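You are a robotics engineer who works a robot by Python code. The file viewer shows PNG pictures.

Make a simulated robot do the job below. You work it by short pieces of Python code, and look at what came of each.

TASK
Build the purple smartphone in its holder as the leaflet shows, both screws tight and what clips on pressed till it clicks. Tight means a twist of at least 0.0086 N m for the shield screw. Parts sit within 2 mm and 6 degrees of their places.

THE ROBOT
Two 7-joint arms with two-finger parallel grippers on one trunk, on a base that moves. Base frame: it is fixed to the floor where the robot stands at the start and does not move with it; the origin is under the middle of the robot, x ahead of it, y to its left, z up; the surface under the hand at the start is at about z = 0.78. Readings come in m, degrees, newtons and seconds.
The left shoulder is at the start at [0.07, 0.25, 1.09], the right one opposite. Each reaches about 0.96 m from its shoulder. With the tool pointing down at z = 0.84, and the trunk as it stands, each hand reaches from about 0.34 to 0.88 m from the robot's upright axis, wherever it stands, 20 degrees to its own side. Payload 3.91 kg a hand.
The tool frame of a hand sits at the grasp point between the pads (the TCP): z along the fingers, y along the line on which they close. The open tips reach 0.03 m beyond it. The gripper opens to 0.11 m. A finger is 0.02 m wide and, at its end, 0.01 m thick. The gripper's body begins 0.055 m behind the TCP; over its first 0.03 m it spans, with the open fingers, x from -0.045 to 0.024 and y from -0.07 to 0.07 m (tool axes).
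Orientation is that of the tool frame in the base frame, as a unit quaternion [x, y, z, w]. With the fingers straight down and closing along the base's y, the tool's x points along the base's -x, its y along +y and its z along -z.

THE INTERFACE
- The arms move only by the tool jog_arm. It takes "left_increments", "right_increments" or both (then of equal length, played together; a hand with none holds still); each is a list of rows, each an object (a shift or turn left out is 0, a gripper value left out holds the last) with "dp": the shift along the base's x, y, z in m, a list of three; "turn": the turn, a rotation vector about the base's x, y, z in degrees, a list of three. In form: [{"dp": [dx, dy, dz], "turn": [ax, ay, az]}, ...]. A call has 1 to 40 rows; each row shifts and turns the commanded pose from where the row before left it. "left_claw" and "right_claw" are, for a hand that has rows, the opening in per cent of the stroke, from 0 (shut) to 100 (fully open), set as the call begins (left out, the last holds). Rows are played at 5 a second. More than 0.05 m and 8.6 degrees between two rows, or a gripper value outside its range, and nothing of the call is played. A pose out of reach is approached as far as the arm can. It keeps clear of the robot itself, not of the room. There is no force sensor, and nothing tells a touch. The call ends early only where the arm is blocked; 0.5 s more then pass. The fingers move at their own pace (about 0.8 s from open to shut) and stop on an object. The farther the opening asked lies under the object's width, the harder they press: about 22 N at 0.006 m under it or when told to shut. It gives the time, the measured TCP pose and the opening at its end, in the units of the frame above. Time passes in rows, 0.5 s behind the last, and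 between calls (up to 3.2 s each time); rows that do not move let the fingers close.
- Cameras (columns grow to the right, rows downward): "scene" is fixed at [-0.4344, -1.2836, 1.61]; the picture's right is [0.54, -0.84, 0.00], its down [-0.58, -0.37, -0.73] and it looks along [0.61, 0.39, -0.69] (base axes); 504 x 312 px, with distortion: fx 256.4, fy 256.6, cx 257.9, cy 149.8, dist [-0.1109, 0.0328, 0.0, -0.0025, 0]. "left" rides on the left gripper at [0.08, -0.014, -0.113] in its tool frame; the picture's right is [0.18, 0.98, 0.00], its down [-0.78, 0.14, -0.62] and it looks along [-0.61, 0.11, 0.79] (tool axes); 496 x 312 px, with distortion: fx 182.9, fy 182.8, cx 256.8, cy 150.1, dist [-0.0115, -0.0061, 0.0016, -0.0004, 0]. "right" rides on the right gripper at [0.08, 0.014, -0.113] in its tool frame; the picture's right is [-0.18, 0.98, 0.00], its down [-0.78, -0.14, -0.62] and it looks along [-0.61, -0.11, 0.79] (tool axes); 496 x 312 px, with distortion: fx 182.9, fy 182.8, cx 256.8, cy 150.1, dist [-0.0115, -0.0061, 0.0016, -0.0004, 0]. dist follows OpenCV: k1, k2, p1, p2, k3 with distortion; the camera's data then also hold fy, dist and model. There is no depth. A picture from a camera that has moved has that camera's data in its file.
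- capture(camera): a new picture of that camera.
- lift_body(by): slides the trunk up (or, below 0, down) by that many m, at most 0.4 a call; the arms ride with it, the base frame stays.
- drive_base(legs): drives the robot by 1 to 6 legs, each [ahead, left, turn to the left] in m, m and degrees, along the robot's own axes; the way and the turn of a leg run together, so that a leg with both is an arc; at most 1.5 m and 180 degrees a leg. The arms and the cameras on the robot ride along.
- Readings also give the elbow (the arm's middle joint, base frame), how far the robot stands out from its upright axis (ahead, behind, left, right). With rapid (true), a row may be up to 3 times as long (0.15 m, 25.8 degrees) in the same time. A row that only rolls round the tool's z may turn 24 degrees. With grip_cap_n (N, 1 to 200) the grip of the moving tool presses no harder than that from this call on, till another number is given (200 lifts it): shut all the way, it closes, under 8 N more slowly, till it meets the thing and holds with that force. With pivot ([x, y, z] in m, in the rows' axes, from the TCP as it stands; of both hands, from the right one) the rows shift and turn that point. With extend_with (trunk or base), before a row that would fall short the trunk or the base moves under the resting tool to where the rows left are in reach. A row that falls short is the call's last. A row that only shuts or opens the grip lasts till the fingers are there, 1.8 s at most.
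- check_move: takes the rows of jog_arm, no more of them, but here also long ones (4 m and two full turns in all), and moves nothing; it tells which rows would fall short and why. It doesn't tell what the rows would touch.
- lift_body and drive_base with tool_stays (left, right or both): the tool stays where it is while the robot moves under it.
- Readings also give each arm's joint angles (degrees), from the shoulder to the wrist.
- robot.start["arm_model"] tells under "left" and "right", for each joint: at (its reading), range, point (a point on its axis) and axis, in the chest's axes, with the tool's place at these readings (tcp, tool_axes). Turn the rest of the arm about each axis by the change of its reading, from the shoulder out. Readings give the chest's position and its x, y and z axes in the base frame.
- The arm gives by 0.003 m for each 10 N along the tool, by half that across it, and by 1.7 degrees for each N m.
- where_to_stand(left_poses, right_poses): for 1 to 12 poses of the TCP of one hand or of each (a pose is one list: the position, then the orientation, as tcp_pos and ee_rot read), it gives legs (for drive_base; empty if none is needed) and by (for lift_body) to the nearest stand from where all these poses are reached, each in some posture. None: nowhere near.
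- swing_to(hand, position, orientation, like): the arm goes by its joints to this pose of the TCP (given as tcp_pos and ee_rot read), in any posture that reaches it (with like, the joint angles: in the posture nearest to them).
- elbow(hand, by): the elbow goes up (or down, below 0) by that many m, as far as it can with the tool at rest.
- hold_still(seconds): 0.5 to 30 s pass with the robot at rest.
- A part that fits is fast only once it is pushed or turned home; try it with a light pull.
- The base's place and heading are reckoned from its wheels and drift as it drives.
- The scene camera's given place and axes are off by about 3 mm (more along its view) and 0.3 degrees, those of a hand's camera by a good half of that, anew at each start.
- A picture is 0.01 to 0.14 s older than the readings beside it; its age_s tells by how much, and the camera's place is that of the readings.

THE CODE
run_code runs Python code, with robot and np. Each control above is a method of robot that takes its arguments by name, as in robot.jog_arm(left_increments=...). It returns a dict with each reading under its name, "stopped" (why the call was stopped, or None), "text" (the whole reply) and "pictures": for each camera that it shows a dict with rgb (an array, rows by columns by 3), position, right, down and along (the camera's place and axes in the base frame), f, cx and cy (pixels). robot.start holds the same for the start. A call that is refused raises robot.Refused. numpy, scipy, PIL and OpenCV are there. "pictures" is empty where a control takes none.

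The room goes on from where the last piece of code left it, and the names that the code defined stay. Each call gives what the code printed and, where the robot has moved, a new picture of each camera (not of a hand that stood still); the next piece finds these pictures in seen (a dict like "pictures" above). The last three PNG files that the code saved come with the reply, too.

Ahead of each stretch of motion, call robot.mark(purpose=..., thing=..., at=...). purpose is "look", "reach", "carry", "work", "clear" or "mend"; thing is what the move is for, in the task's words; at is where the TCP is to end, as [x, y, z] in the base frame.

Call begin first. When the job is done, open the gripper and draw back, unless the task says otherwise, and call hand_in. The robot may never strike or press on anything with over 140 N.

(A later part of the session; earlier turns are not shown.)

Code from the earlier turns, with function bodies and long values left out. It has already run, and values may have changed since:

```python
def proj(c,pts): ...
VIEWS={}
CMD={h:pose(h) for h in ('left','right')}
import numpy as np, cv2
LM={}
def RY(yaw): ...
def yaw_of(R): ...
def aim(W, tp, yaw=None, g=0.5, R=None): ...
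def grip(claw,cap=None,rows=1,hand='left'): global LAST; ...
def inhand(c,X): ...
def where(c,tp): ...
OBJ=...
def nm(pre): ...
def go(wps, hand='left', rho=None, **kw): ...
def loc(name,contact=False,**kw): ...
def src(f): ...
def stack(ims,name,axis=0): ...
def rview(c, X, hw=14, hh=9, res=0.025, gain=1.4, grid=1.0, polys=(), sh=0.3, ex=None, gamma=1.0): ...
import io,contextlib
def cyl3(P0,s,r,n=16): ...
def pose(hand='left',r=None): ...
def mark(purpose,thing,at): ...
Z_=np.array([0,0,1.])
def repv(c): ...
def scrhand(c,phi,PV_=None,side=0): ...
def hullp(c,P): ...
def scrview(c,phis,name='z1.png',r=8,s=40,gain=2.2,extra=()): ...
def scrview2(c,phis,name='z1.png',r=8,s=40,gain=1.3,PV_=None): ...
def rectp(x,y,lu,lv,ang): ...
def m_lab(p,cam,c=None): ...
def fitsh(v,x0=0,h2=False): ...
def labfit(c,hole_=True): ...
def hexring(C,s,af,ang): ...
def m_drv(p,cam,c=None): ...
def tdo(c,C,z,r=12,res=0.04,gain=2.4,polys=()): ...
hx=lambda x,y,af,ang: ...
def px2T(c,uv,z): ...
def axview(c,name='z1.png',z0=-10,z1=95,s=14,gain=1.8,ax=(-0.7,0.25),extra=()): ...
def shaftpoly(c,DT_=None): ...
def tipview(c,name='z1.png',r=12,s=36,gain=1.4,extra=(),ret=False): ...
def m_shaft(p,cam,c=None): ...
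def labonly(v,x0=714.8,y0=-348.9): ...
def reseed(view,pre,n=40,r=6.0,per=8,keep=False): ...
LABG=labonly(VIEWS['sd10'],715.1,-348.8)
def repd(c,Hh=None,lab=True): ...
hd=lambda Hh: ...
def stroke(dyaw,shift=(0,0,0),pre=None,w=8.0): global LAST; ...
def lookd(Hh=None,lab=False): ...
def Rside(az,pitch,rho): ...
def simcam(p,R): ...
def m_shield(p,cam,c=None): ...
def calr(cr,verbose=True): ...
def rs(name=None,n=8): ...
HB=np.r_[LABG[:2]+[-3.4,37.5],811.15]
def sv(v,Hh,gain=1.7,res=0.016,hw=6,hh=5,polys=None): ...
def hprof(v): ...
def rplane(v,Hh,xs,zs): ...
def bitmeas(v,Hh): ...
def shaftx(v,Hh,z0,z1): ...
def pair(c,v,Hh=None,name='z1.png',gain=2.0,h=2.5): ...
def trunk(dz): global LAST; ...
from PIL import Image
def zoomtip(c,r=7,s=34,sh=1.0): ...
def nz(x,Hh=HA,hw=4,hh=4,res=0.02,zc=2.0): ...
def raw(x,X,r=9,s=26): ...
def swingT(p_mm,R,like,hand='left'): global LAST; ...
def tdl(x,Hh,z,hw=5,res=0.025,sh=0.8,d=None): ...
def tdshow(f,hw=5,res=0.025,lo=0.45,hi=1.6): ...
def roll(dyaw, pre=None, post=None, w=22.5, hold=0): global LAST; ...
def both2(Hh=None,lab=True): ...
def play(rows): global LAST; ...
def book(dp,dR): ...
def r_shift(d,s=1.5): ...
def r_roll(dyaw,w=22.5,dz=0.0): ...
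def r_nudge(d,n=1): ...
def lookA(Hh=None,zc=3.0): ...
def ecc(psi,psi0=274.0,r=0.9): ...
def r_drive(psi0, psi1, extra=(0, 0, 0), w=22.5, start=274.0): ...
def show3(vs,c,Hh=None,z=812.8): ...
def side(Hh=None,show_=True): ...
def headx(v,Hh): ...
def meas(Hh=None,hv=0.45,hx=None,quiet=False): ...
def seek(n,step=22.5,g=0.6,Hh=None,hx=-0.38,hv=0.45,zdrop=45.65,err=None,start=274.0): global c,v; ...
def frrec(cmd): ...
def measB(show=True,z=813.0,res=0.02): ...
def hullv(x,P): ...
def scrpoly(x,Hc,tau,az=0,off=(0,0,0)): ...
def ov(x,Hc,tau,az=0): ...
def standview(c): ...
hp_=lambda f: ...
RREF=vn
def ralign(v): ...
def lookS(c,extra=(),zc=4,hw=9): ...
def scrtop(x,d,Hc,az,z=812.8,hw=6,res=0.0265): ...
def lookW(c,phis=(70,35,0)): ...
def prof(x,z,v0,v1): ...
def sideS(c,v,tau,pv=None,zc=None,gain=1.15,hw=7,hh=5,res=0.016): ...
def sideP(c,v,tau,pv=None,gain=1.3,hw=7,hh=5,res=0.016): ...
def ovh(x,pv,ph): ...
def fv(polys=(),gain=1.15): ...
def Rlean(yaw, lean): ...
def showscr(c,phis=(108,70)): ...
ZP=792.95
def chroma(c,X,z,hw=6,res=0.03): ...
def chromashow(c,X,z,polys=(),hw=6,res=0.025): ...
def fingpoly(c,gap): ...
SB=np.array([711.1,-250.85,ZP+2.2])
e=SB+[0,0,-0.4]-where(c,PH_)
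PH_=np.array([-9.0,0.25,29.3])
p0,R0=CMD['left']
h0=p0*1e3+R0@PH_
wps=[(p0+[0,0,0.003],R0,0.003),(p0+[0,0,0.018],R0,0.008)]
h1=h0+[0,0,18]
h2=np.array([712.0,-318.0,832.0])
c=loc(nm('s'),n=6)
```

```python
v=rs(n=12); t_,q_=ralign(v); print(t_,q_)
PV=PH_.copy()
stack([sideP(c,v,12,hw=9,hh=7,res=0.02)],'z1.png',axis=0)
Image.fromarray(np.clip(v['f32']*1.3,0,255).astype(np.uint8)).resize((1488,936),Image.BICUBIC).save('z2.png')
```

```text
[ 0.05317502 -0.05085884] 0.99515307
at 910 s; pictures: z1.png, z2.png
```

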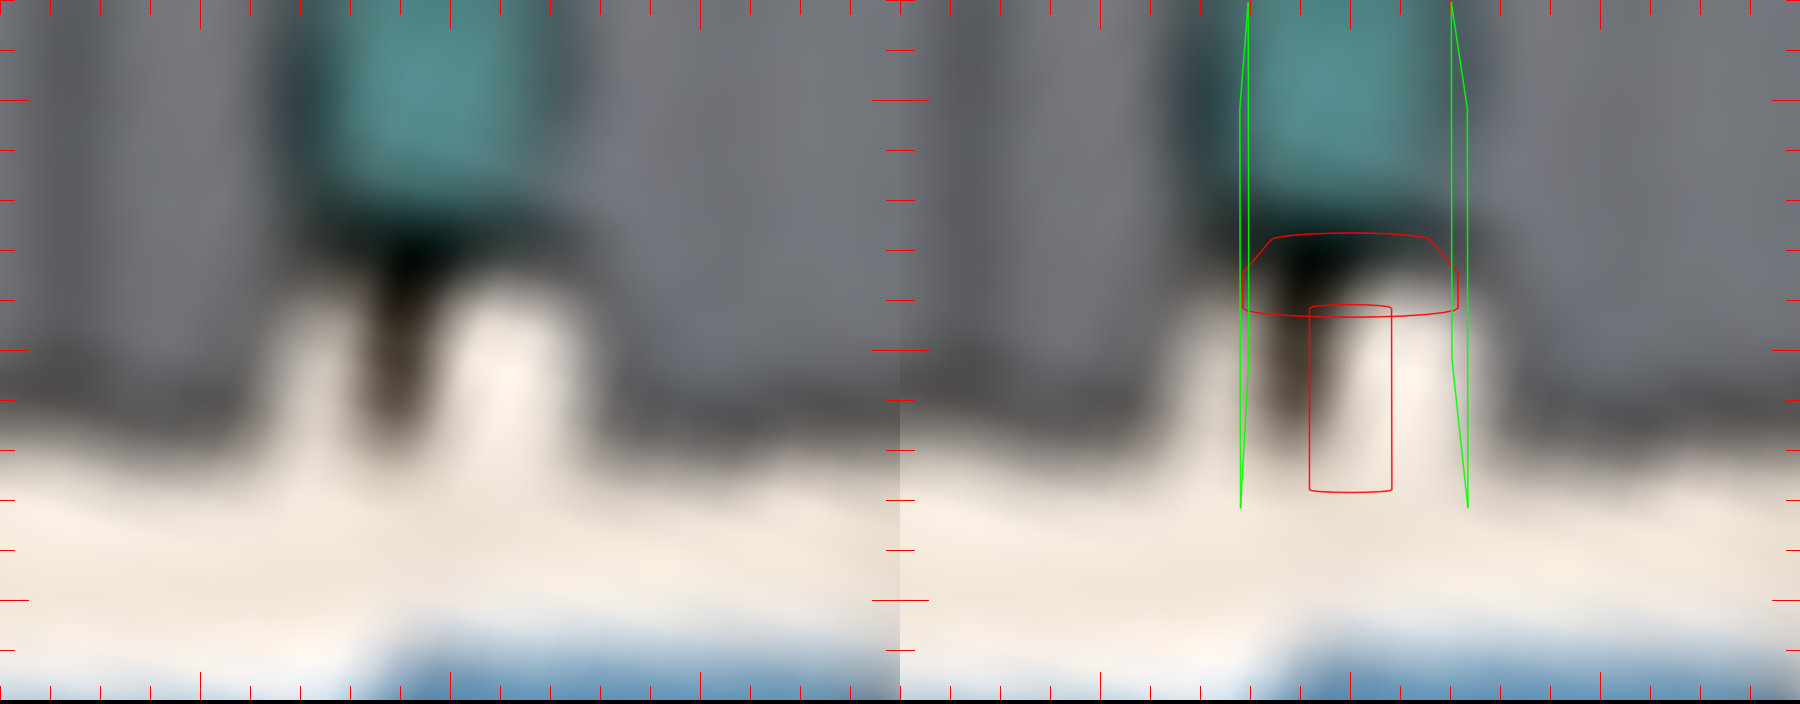

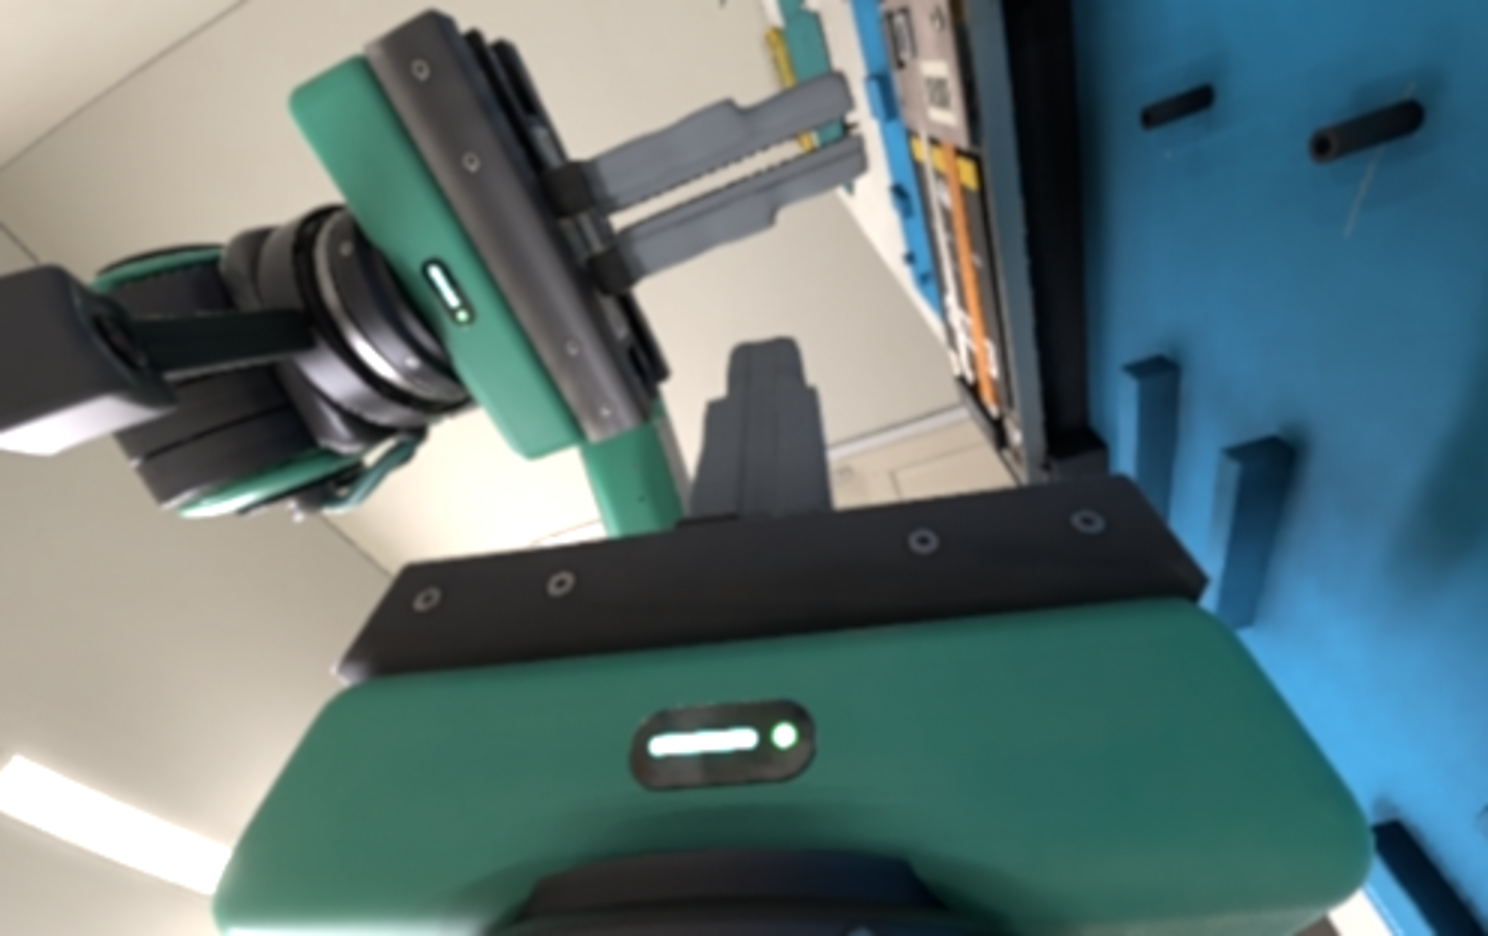

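```python
h0=where(c,PH_); h2=np.array([HB[0],HB[1],828.5]); wps=[]
for s_ in np.linspace(0,1,7)[1:]:
    R_=RY(96+(6-96)*s_); wps.append(((h0+(h2-h0)*s_-R_@PH_)*1e-3,R_,0.04))
go(wps,check=True,wmax=8.0)
go(wps,wmax=8.0,rho=0.4)
c=loc(nm('s'),n=6)
print('PH',where(c,PH_).round(2))
v=rs(n=12); t_,q_=ralign(v); print(t_,q_)
stack([sideP(c,v,12,hw=9,hh=7,res=0.02)],'z1.png',axis=0)
Image.fromarray(np.clip(v['f32']*1.3,0,255).astype(np.uint8)).resize((1488,936),Image.BICUBIC).save('z2.png')
```

```text
12 every row is in reach
t=913.3 p [ 0.7041 -0.3111  0.8576] err mm [ 1.2  1.4 -0.2] deg [ 0.    0.   -0.33] gap 0.0036 q [90.4, 39.5, -95.5, 110.6, -91.7, 84.9, -102.1]
pose [ 703.98 -313.51  856.99] sd [0.11 0.11 0.23] n 28 rms px 0.59 d_read [ 0.78 -1.84 -1.56 -0.04  0.03 -0.07] bad [('ped2', [-0.4, -1.1]), ('Aphone1', [0.8, 0.1]), ('Aphone3', [1.0, 0.2]), ('Cfped2', [-0.0, -1.1]), ('Dphone2', [1.4, -0.5]), ('Efped1', [1.5, -0.4]), ('Gbatt6', [-0.1, 1.0]), ('Gphone6', [-0.6, -1.2]), ('Gbatt7', [-1.2, 0.2]), ('Gphone7', [0.7, -0.3]), ('Gbatt8', [-0.8, 0.8]), ('Gfped2', [1.5, -0.0])]
  act-cmd [ 1.14 -1.06 -0.81] deg [-0.02  0.04 -0.42] yaw 5.58 tool z [-0.0007 -0.0003 -1.    ] TIP [ 703.96 -313.51  826.99]
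  off-mean [ 1.15 -1.17 -1.41]
PH [ 712.89 -312.39  827.68]
[ 0.13727972 -0.20294495] 0.9889919
at 913 s; pictures: scene, left, z1.png, z2.png
```

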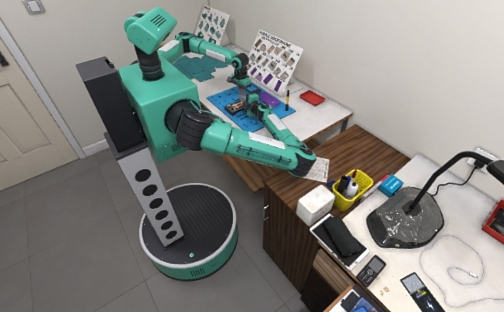

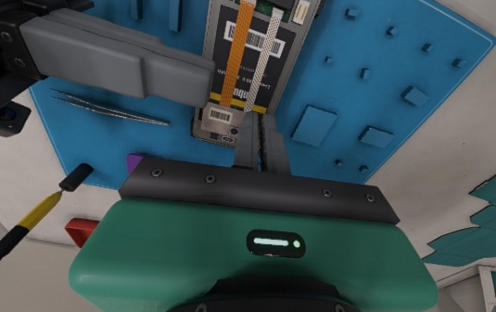

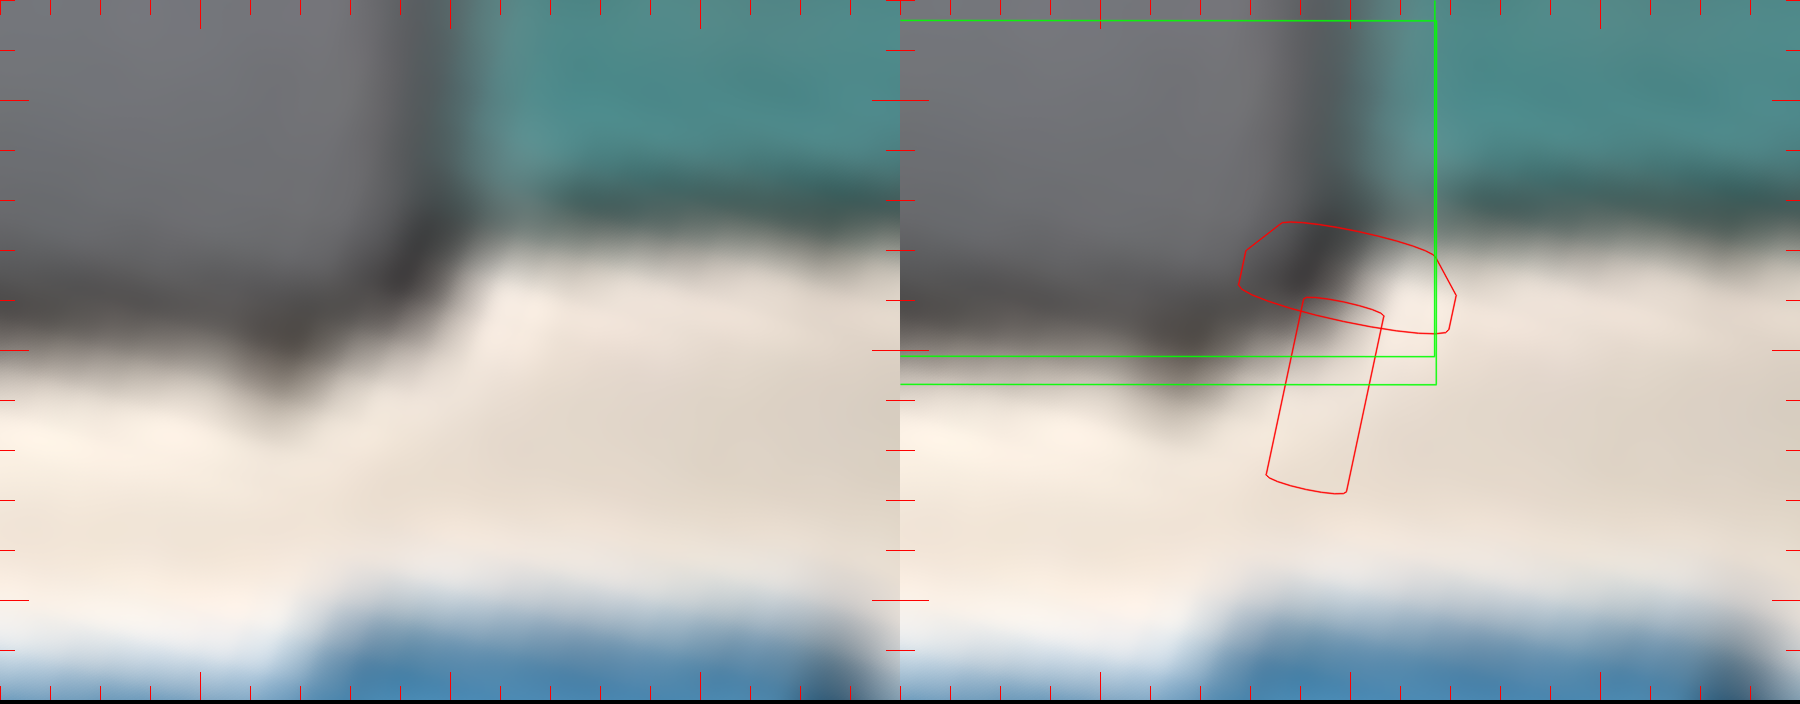

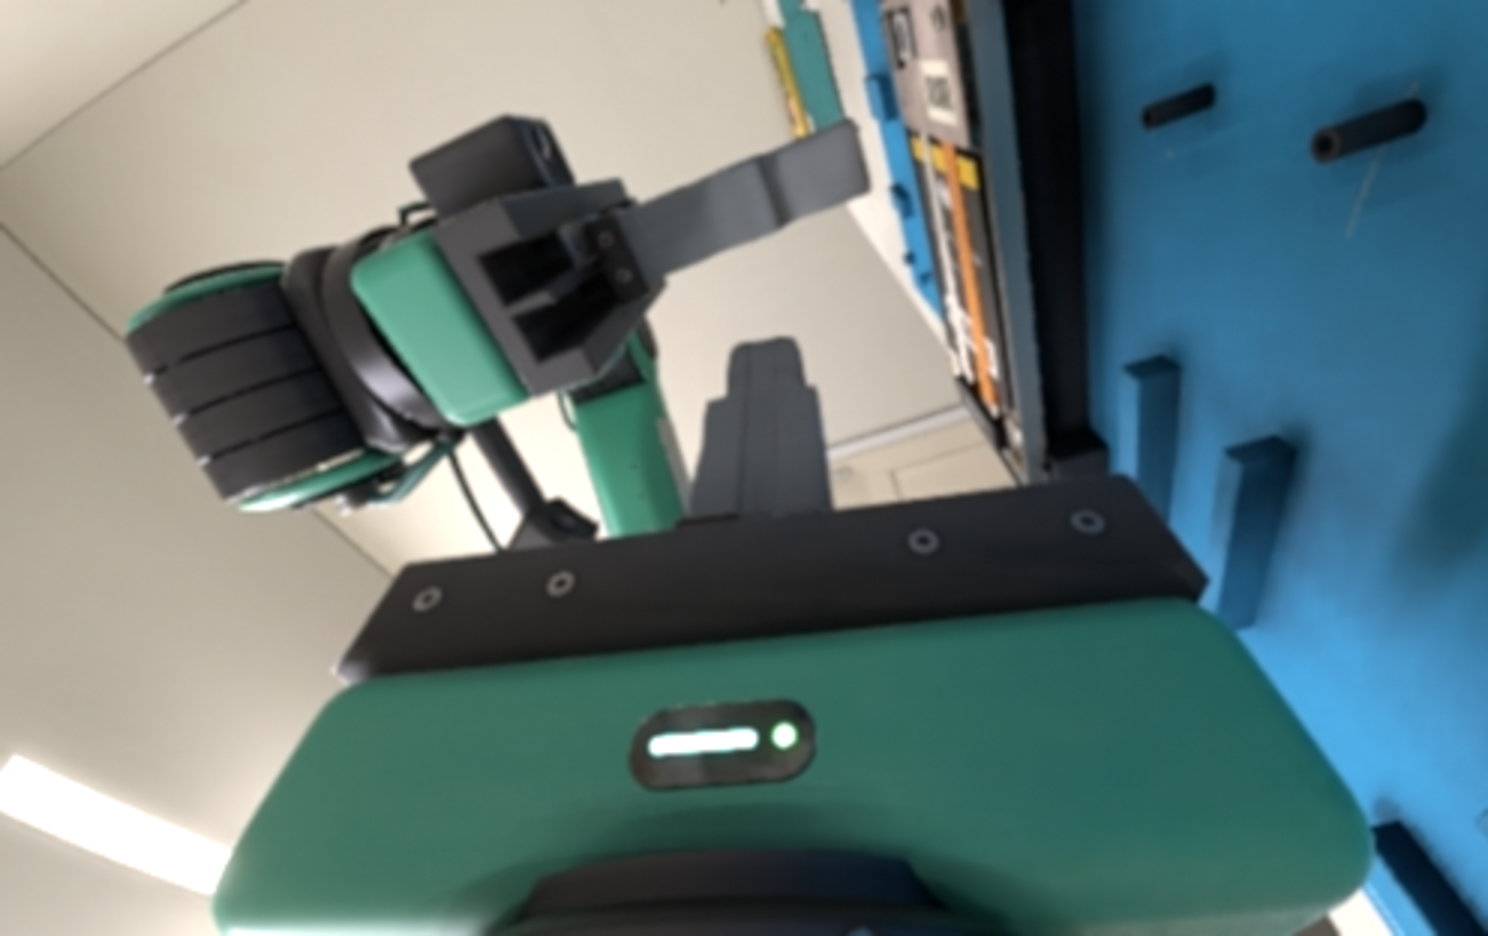

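```python
def foot(W,yaw,gap=3.6,tp=None):
    tp=PH_ if tp is None else tp; R=RY(yaw); o=np.array(W)-R@tp
    return [np.array([o+R@[x,0.25+s*y,31.2] for x,y in ((-10.7,gap/2),(9.8,gap/2),(9.8,gap/2+10.3),(-10.7,gap/2+10.3))]) for s in (1,-1)]
ims=[]
for k in ['s_489','top_491']:
    x=VIEWS[k]; f_,d_=tdl(x,HB,812.0,hw=24,res=0.06,d=np.zeros(2)); im=np.clip(f_*1.6,0,255).astype(np.uint8).copy()
    for P_ in foot(HB,-50)+[cyl3(HB,Z_,1.25)]:
        qq=np.c_[(P_[:,0]-HB[0]+24)/0.06,(24-(P_[:,1]-HB[1]))/0.06]; cv2.polylines(im,[np.round(qq).astype(np.int32)],True,(0,255,0),1,cv2.LINE_AA)
    ims.append(im); print(k,(x['position']*1e3).round())
stack(ims,'z1.png',axis=1)
h0=where(c,PH_); wps=[]
for s_ in np.linspace(0,1,5)[1:]:
    R_=RY(5.6+(-50-5.6)*s_); wps.append(((h0-R_@PH_)*1e-3,R_,0.04))
wps.append(((HB+[0,0,1.5]-R_@PH_)*1e-3,R_,0.005))
x=go(wps,check=True,wmax=8.0)
```

```text
s_489 [ 798. -373. 1017.]
top_491 [ 798. -373. 1017.]
12 every row is in reach
at 913 s; pictures: scene, z1.png
```

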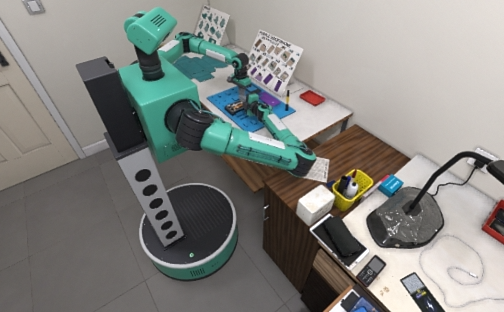

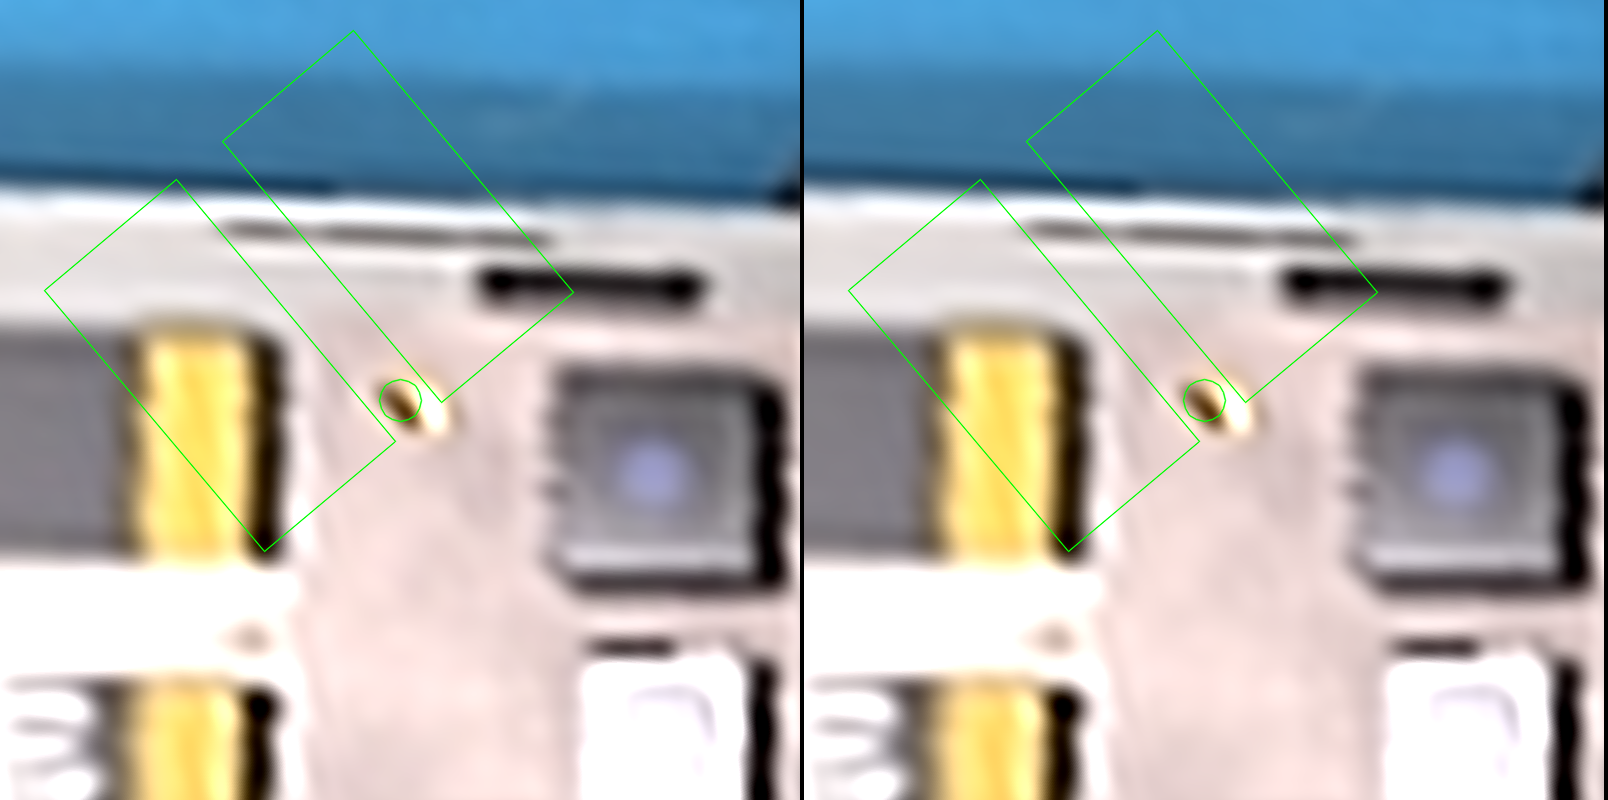

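```python
PH_=np.array([-8.3,0.25,29.4]); PV=PH_.copy()
h0=where(c,PH_); h2=HB+[0,0,9.5]; wps=[]
for s_ in np.linspace(0,1,5)[1:]:
    R_=RY(5.6+(-50-5.6)*s_); wps.append(((h0+(h2-h0)*s_-R_@PH_)*1e-3,R_,0.04))
go(wps,wmax=7.0,rho=0.4)
c=loc(nm('s'),n=6)
print('PH',(where(c,PH_)-HB).round(2),'by reading',(pose('left')[0]*1e3+pose('left')[1]@PH_-HB).round(2))
v=rs(n=12); t_,q_=ralign(v); print(t_,q_)
stack([sideP(c,v,15,hw=9,hh=7,res=0.02,gain=1.6)],'z1.png',axis=0)
Image.fromarray(np.clip(v['f32']*1.3,0,255).astype(np.uint8)).resize((1488,936),Image.BICUBIC).save('z2.png')
```

```text
t=915.2 p [ 0.7052 -0.304   0.85  ] err mm [-1.   1.1 -0.1] deg [-0.03 -0.11  0.12] gap 0.0036 q [90.4, 40.5, -96.6, 110.5, -92.1, 83.9, -158.6]
pose [ 705.68 -305.3   849.45] sd [0.1  0.16 0.24] n 35 rms px 0.61 d_read [ 0.13 -1.17 -1.24  0.03  0.06  0.06] bad [('ped2', [-0.7, -0.7]), ('Aphone3', [1.6, -1.3]), ('Aphone4', [1.2, -1.2]), ('Aphone10', [0.9, -1.0]), ('Bphone1', [-1.4, -0.2]), ('Bfped2', [-0.4, -1.0]), ('Dfped3', [1.2, 0.5]), ('Fcor2', [-0.1, 0.7]), ('Gphone2', [-0.2, -1.0]), ('Gphone3', [-0.5, -0.8]), ('Gspk1', [-0.4, 1.8]), ('Gbatt6', [-0.0, 1.1])]
  act-cmd [-0.56 -0.25 -0.6 ] deg [ 0.04 -0.01  0.18] yaw -49.82 tool z [ 0.0003  0.0007 -1.    ] TIP [ 705.69 -305.28  819.45]
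  off-mean [-0.11 -0.71 -1.07]
PH [-0.53 -0.21  8.89] by reading [-0.92  1.05  9.46]
[ 0.02276927 -0.07639614] 0.9957654
at 915 s; pictures: scene, left, z1.png, z2.png
```

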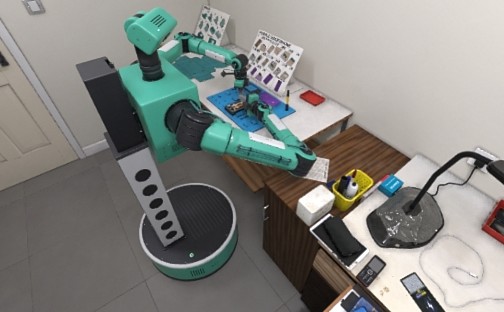

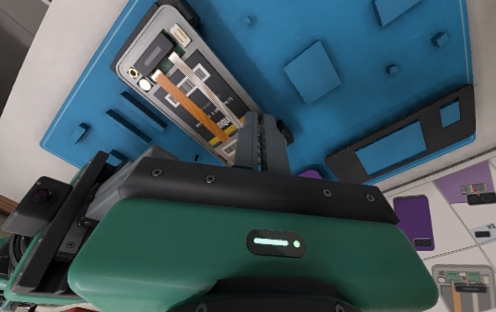

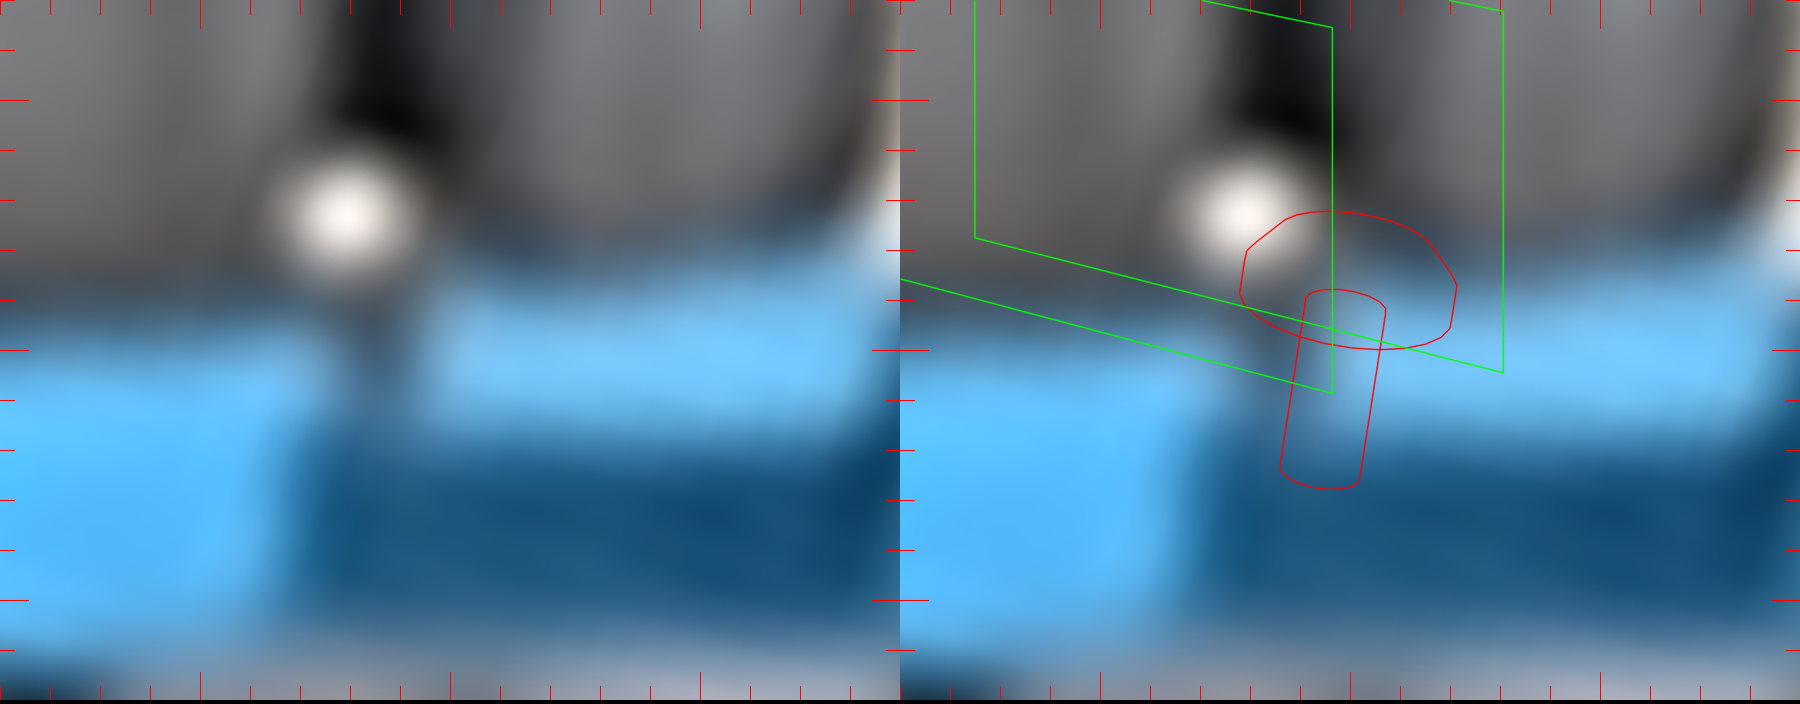

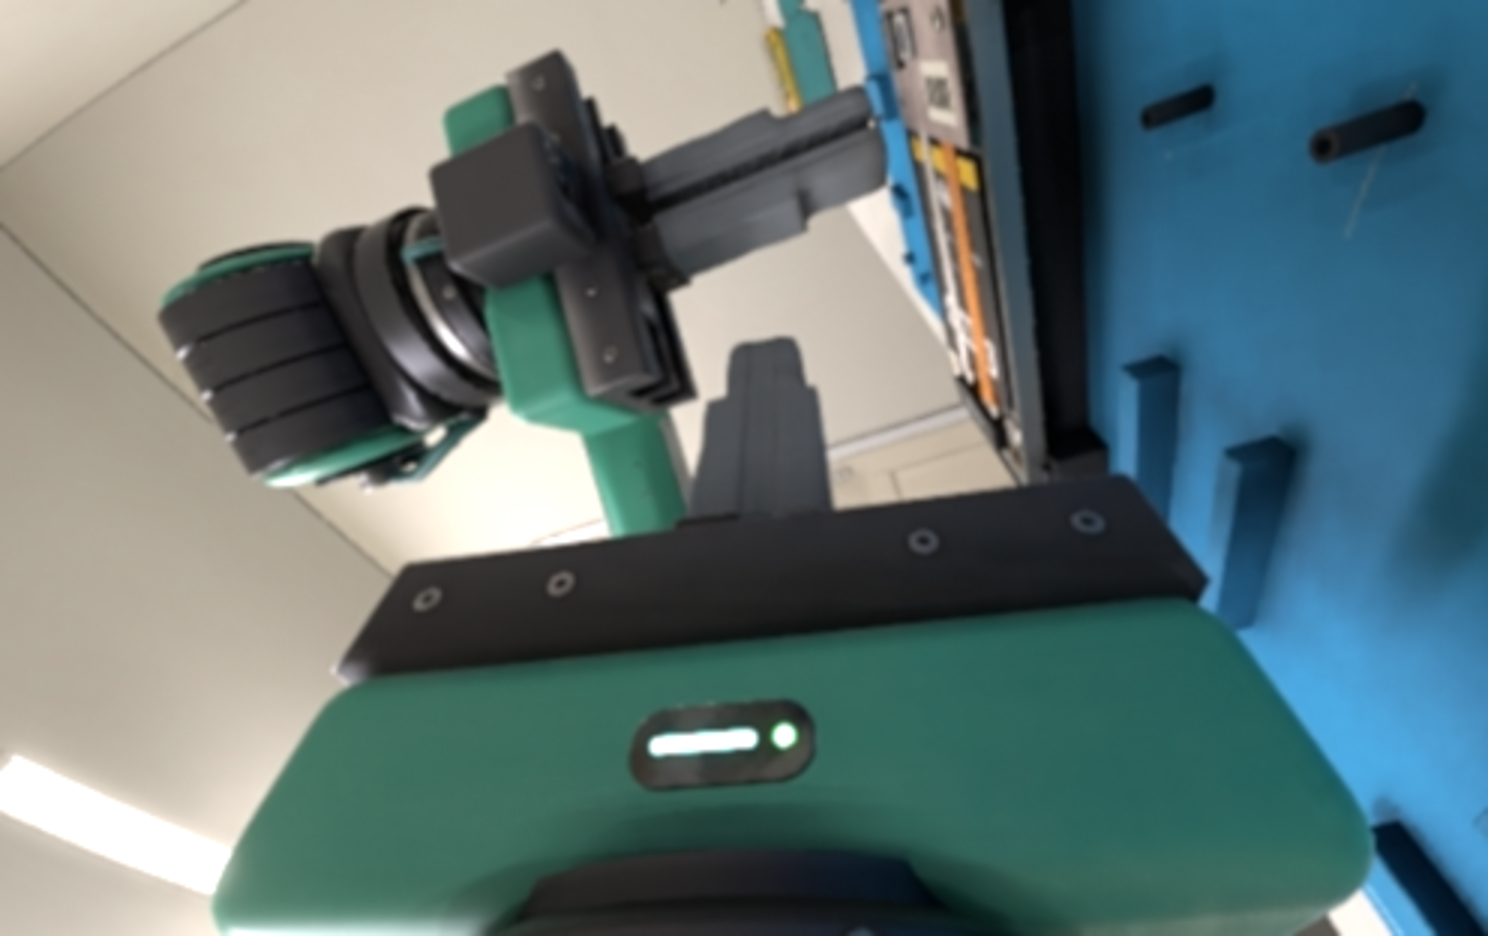

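```python
keys=list(VIEWS.keys()); i0=keys.index(LM['Gbatt6']['ref']); print(LM['Gbatt6']['ref'],i0,len(keys),OBJ)
cand=[]
for k in keys[i0-30:]:
    x=VIEWS[k]
    if x.get('cam')!='left' or 'R' not in x: continue
    yw=yaw_of(x['R']); uv=proj(x,HB*1e-3).ravel()
    if 3<uv[0]<492 and 3<uv[1]<308 and -70<yw<45:
        vis=x['mask'][int(uv[1]),int(uv[0])]==0
        if vis: cand.append(k); print(k,round(yw),(x['p']*1e3).round(),uv.round())
```

```text
sd10 572 829 {'cover': [806, 881, -452, -297, 799.8], 'deco': [680, 700, -513, -478, 796.3], 'phone': [596, 751, -372, -296, 808.4], 'mid': [806, 878, -292, -142, 799.5], 'batt': [630, 700, -362, -306, 809.9], 'spk': [606, 617, -353, -315, 812], 'flex': [628, 700, -350, -319, 810.5], 'shield': [702, 735, -366, -305, 811.15], 'fped': [604, 658, -433, -394, 795.95], 'shped': [633, 654, -513, -477, 795.95]}
sd_285 4 [ 728. -361.  899.] [303.  94.]
sd_287 4 [ 728. -361.  900.] [302.  95.]
sd_325 4 [ 730. -360.  899.] [303.  93.]
sd_327 -51 [ 729. -361.  899.] [283.  54.]
sd_337 4 [ 730. -359.  898.] [303.  93.]
sd_339 -51 [ 729. -360.  899.] [283.  54.]
sd_347 4 [ 730. -361.  898.] [304.  93.]
sd_349 -51 [ 729. -361.  898.] [284.  54.]
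sd_359 4 [ 729. -363.  898.] [305.  94.]
sd_387 27 [ 728. -360.  898.] [299. 111.]
sd_389 4 [ 728. -359.  897.] [303.  95.]
sd_391 -18 [ 728. -360.  899.] [301.  77.]
sd_393 -41 [ 729. -360.  898.] [290.  60.]
sd_395 -41 [ 729. -360.  898.] [290.  60.]
sd_397 -41 [ 729. -360.  898.] [290.  60.]
sd_399 -41 [ 729. -360.  898.] [290.  60.]
sd_401 -41 [ 730. -359.  898.] [290.  60.]
sd_403 -41 [ 730. -359.  898.] [290.  60.]
sd_405 -41 [ 731. -360.  898.] [290.  59.]
sd_407 -41 [ 732. -360.  898.] [289.  58.]
sd_409 -41 [ 728. -358.  903.] [288.  61.]
at 915 s; pictures: none, as the robot has not moved
```

```python
from scipy.optimize import least_squares
US=np.arange(628,742,0.25); VS=np.arange(-293,-374,-0.25); UU,VV=np.meshgrid(US,VS)
def rectl(x,z,d=(0,0),ang=0.0,U=None,V=None):
    U=UU if U is None else U; V=VV if V is None else V
    a=np.radians(ang); du=U-LABG[0]; dv=V-LABG[1]
    P=np.stack([LABG[0]+d[0]+du*np.cos(a)-dv*np.sin(a),LABG[1]+d[1]+du*np.sin(a)+dv*np.cos(a),np.full_like(U,z)],-1); uv=proj(x,P.reshape(-1,3)*1e-3).reshape(*U.shape,2).astype(np.float32)
    return cv2.remap(x['f32'],uv[...,0],uv[...,1],cv2.INTER_CUBIC),cv2.remap(x['mask'].astype(np.float32),uv[...,0],uv[...,1],cv2.INTER_LINEAR,borderValue=1)>0.01
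refs=['sd_327','sd_339','sd_349','sd_393','sd_409','sd_337','sd_389','sd_391']; RD_={}
for k in refs:
    with contextlib.redirect_stdout(io.StringIO()): L=labonly(VIEWS[k],*LABG[:2])
    RD_[k]=L; print(k,(L-np.r_[LABG[:2],0]).round(2))
ims=[np.clip(rectl(VIEWS[k],809.9,RD_[k][:2]-LABG[:2])[0]*1.5,0,255).astype(np.uint8) for k in ['sd_327','sd_393','sd_337']]+[np.clip(rectl(c,809.9)[0]*1.5,0,255).astype(np.uint8)]
ims=[cv2.resize(i,None,fx=2,fy=2,interpolation=cv2.INTER_CUBIC) for i in ims]
stack([np.hstack(ims[:2]),np.hstack(ims[2:])],'z1.png',axis=0); print(LABG)
```

```text
sd_327 [-0.07 -0.33 -1.03]
sd_339 [-0.1  -0.26 -1.2 ]
sd_349 [-0.07 -0.27 -0.84]
sd_393 [-0.06 -0.29 -1.2 ]
sd_409 [-0.   -0.21 -1.15]
sd_337 [-0.01 -0.11 -0.58]
sd_389 [-0.04 -0.02 -0.82]
sd_391 [-0.03 -0.29 -1.56]
[ 715.16519304 -348.75405036   -0.96533688]
at 915 s; pictures: z1.png
```

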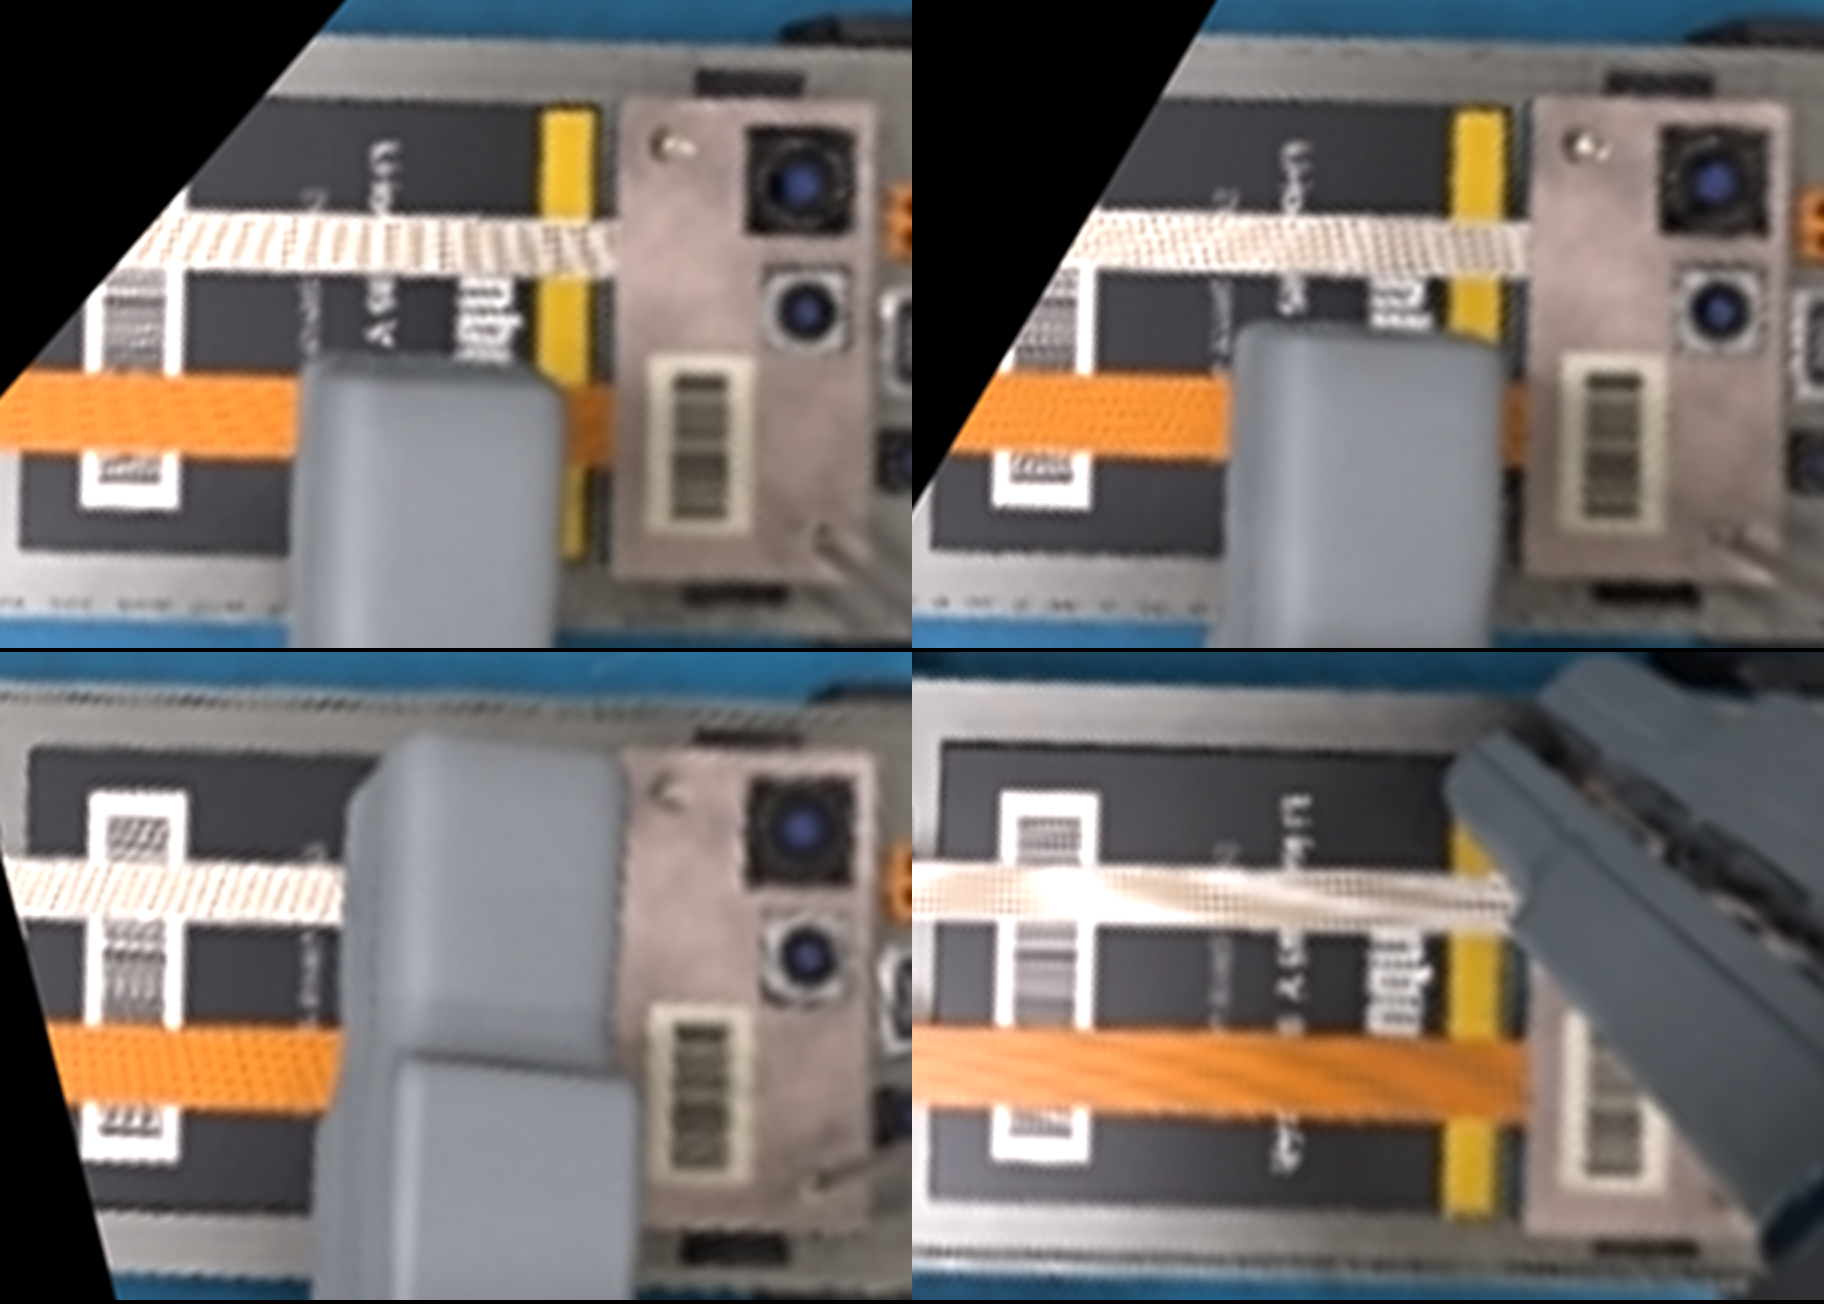

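```python
PATCH={'li':(670,682,-317.5,-308,809.9,['sd_327','sd_339','sd_349','sd_393','sd_409']),
'v85':(671,681,-337.5,-329,809.9,['sd_327','sd_339','sd_349']),
'nbu':(683,702,-334,-328.8,809.9,['sd_327','sd_339','sd_349','sd_393','sd_409']),
'barS':(635,654,-360,-351.5,809.9,['sd_327','sd_339','sd_349','sd_337','sd_389']),
'barN':(636,655,-318.5,-303,809.9,['sd_337','sd_389']),
'labS':(706,719,-363,-352,811.15,['sd_327','sd_339','sd_349','sd_393','sd_409','sd_337','sd_389'])}
def gl(f): return cv2.GaussianBlur(np.sqrt(np.clip(f.mean(2),0,None)).astype(np.float32),(0,0),3)
PREF={}
for n_,(a,b,c0,d0,z,ks) in PATCH.items():
    U,V=np.meshgrid(np.arange(a,b,0.125),np.arange(d0,c0,-0.125))
    PREF[n_]=(U,V,z,np.mean([gl(rectl(VIEWS[k],z,RD_[k][:2]-LABG[:2],0,U,V)[0]) for k in ks],0))
def holefix(x,verbose=True):
    pts=[];ds=[]
    for n_,(U,V,z,T) in PREF.items():
        def res_(d):
            f_,m=rectl(x,z,d,0,U,V); g=gl(f_); w=(~m).astype(float); w[:4]=0; w[-4:]=0; w[:,:4]=0; w[:,-4:]=0
            if w.mean()<0.2: return None
            A=np.stack([T,np.ones_like(T),U-U.mean(),V-V.mean()],-1).reshape(-1,4)*w.reshape(-1,1); y=(g*w).ravel(); co=np.linalg.lstsq(A,y,rcond=None)[0]; return (A@co-y)/np.std(g)/np.sqrt(w.sum())
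        if res_((0,0)) is None: continue
        try: s_=least_squares(res_,[0.1,0.1],diff_step=None,x_scale=0.2,jac=lambda d:np.stack([(res_(d+e_)-res_(d-e_))/0.2 for e_ in (np.array([.1,0]),np.array([0,.1]))],1),max_nfev=12)
        except Exception as e_: continue
        if verbose: print('  ',n_,s_.x.round(2),'res %.2f'%np.linalg.norm(s_.fun))
        if np.linalg.norm(s_.fun)<0.45: pts.append([U.mean()-HB[0],V.mean()-HB[1]]); ds.append(s_.x)
    pts=np.array(pts); ds=np.array(ds); A=[];y=[]
    for (pu,pv_),d in zip(pts,ds): A+=[[1,0,-pv_,pu],[0,1,pu,pv_]]; y+=list(d)
    A+=[[0,0,0.1/0.004,0],[0,0,0,0.1/0.005]]; y+=[0,0]
    co=np.linalg.lstsq(np.array(A,float),np.array(y),rcond=None)[0]
    if verbose: print('   hole shift',co[:2].round(2),'ang %.2f scale %.4f'%(np.degrees(co[2]),co[3]))
    return co[:2]
dh=holefix(c); print('hole in hand',inhand(c,HB+np.r_[dh,0]).round(2))
```

```text
li [ 0.02 -0.15] res 0.22
   v85 [-0.16 -0.25] res 0.20
   nbu [-0.02 -0.11] res 0.15
   barS [-0.06 -0.14] res 0.20
   barN [-0.09  0.17] res 0.24
   labS [-0.02  0.01] res 0.13
   hole shift [-0.   -0.07] ang -0.03 scale 0.0011
hole in hand [-8.54  0.73 38.29]
at 915 s; pictures: none, as the robot has not moved
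```

```python
v3=v; c3=c
kR=[k for k in VIEWS if k.startswith('Rs_')][-3:]; kL=[k for k in VIEWS if k.startswith('s_')][-3:]; print(kR,kL)
a=rview(v3,HB+[0,0,4.5],hw=10,hh=7.5,res=0.0125*1.6,gain=1.7,sh=1.2,polys=[(cyl3(HB,Z_,1.25),(255,255,0))])
def enh(v,X,hw,hh,res=0.02,sh=0.8):
    im=rview(v,X,hw=hw,hh=hh,res=res,gain=1.0,sh=sh,grid=0).astype(float); lo,hi=np.percentile(im,[1,99.5]); return (np.clip((im-lo)/(hi-lo),0,1)*255).astype(np.uint8)
b=np.vstack([enh(x,HB,9,1.9) for x in [VIEWS[k] for k in kR]+[RREF]])[:750]
for y in range(0,750,190): cv2.line(b,(450,y),(450,y+30),(255,0,0),1)
Image.fromarray(np.hstack([a,b])).save('z1.png')
c2=VIEWS[kL[1]]; v2=VIEWS[kR[1]]
tl=[(np.array([where(c2,[-10.7,y,31.2]),where(c2,[9.25,y,31.2]),where(c2,[9.25,y,15]),where(c2,[-10.7,y,15])]),(0,255,0)) for y in (-1.8,-12)]
Image.fromarray(rview(v2,where(c2,[0,0,27]),hw=16,hh=10,res=0.02,gain=1.3,sh=1.0,polys=tl)).save('z2.png')
```

```text
['Rs_507', 'Rs_509', 'Rs_511'] ['s_506', 's_508', 's_510']
at 915 s; pictures: z1.png, z2.png
```

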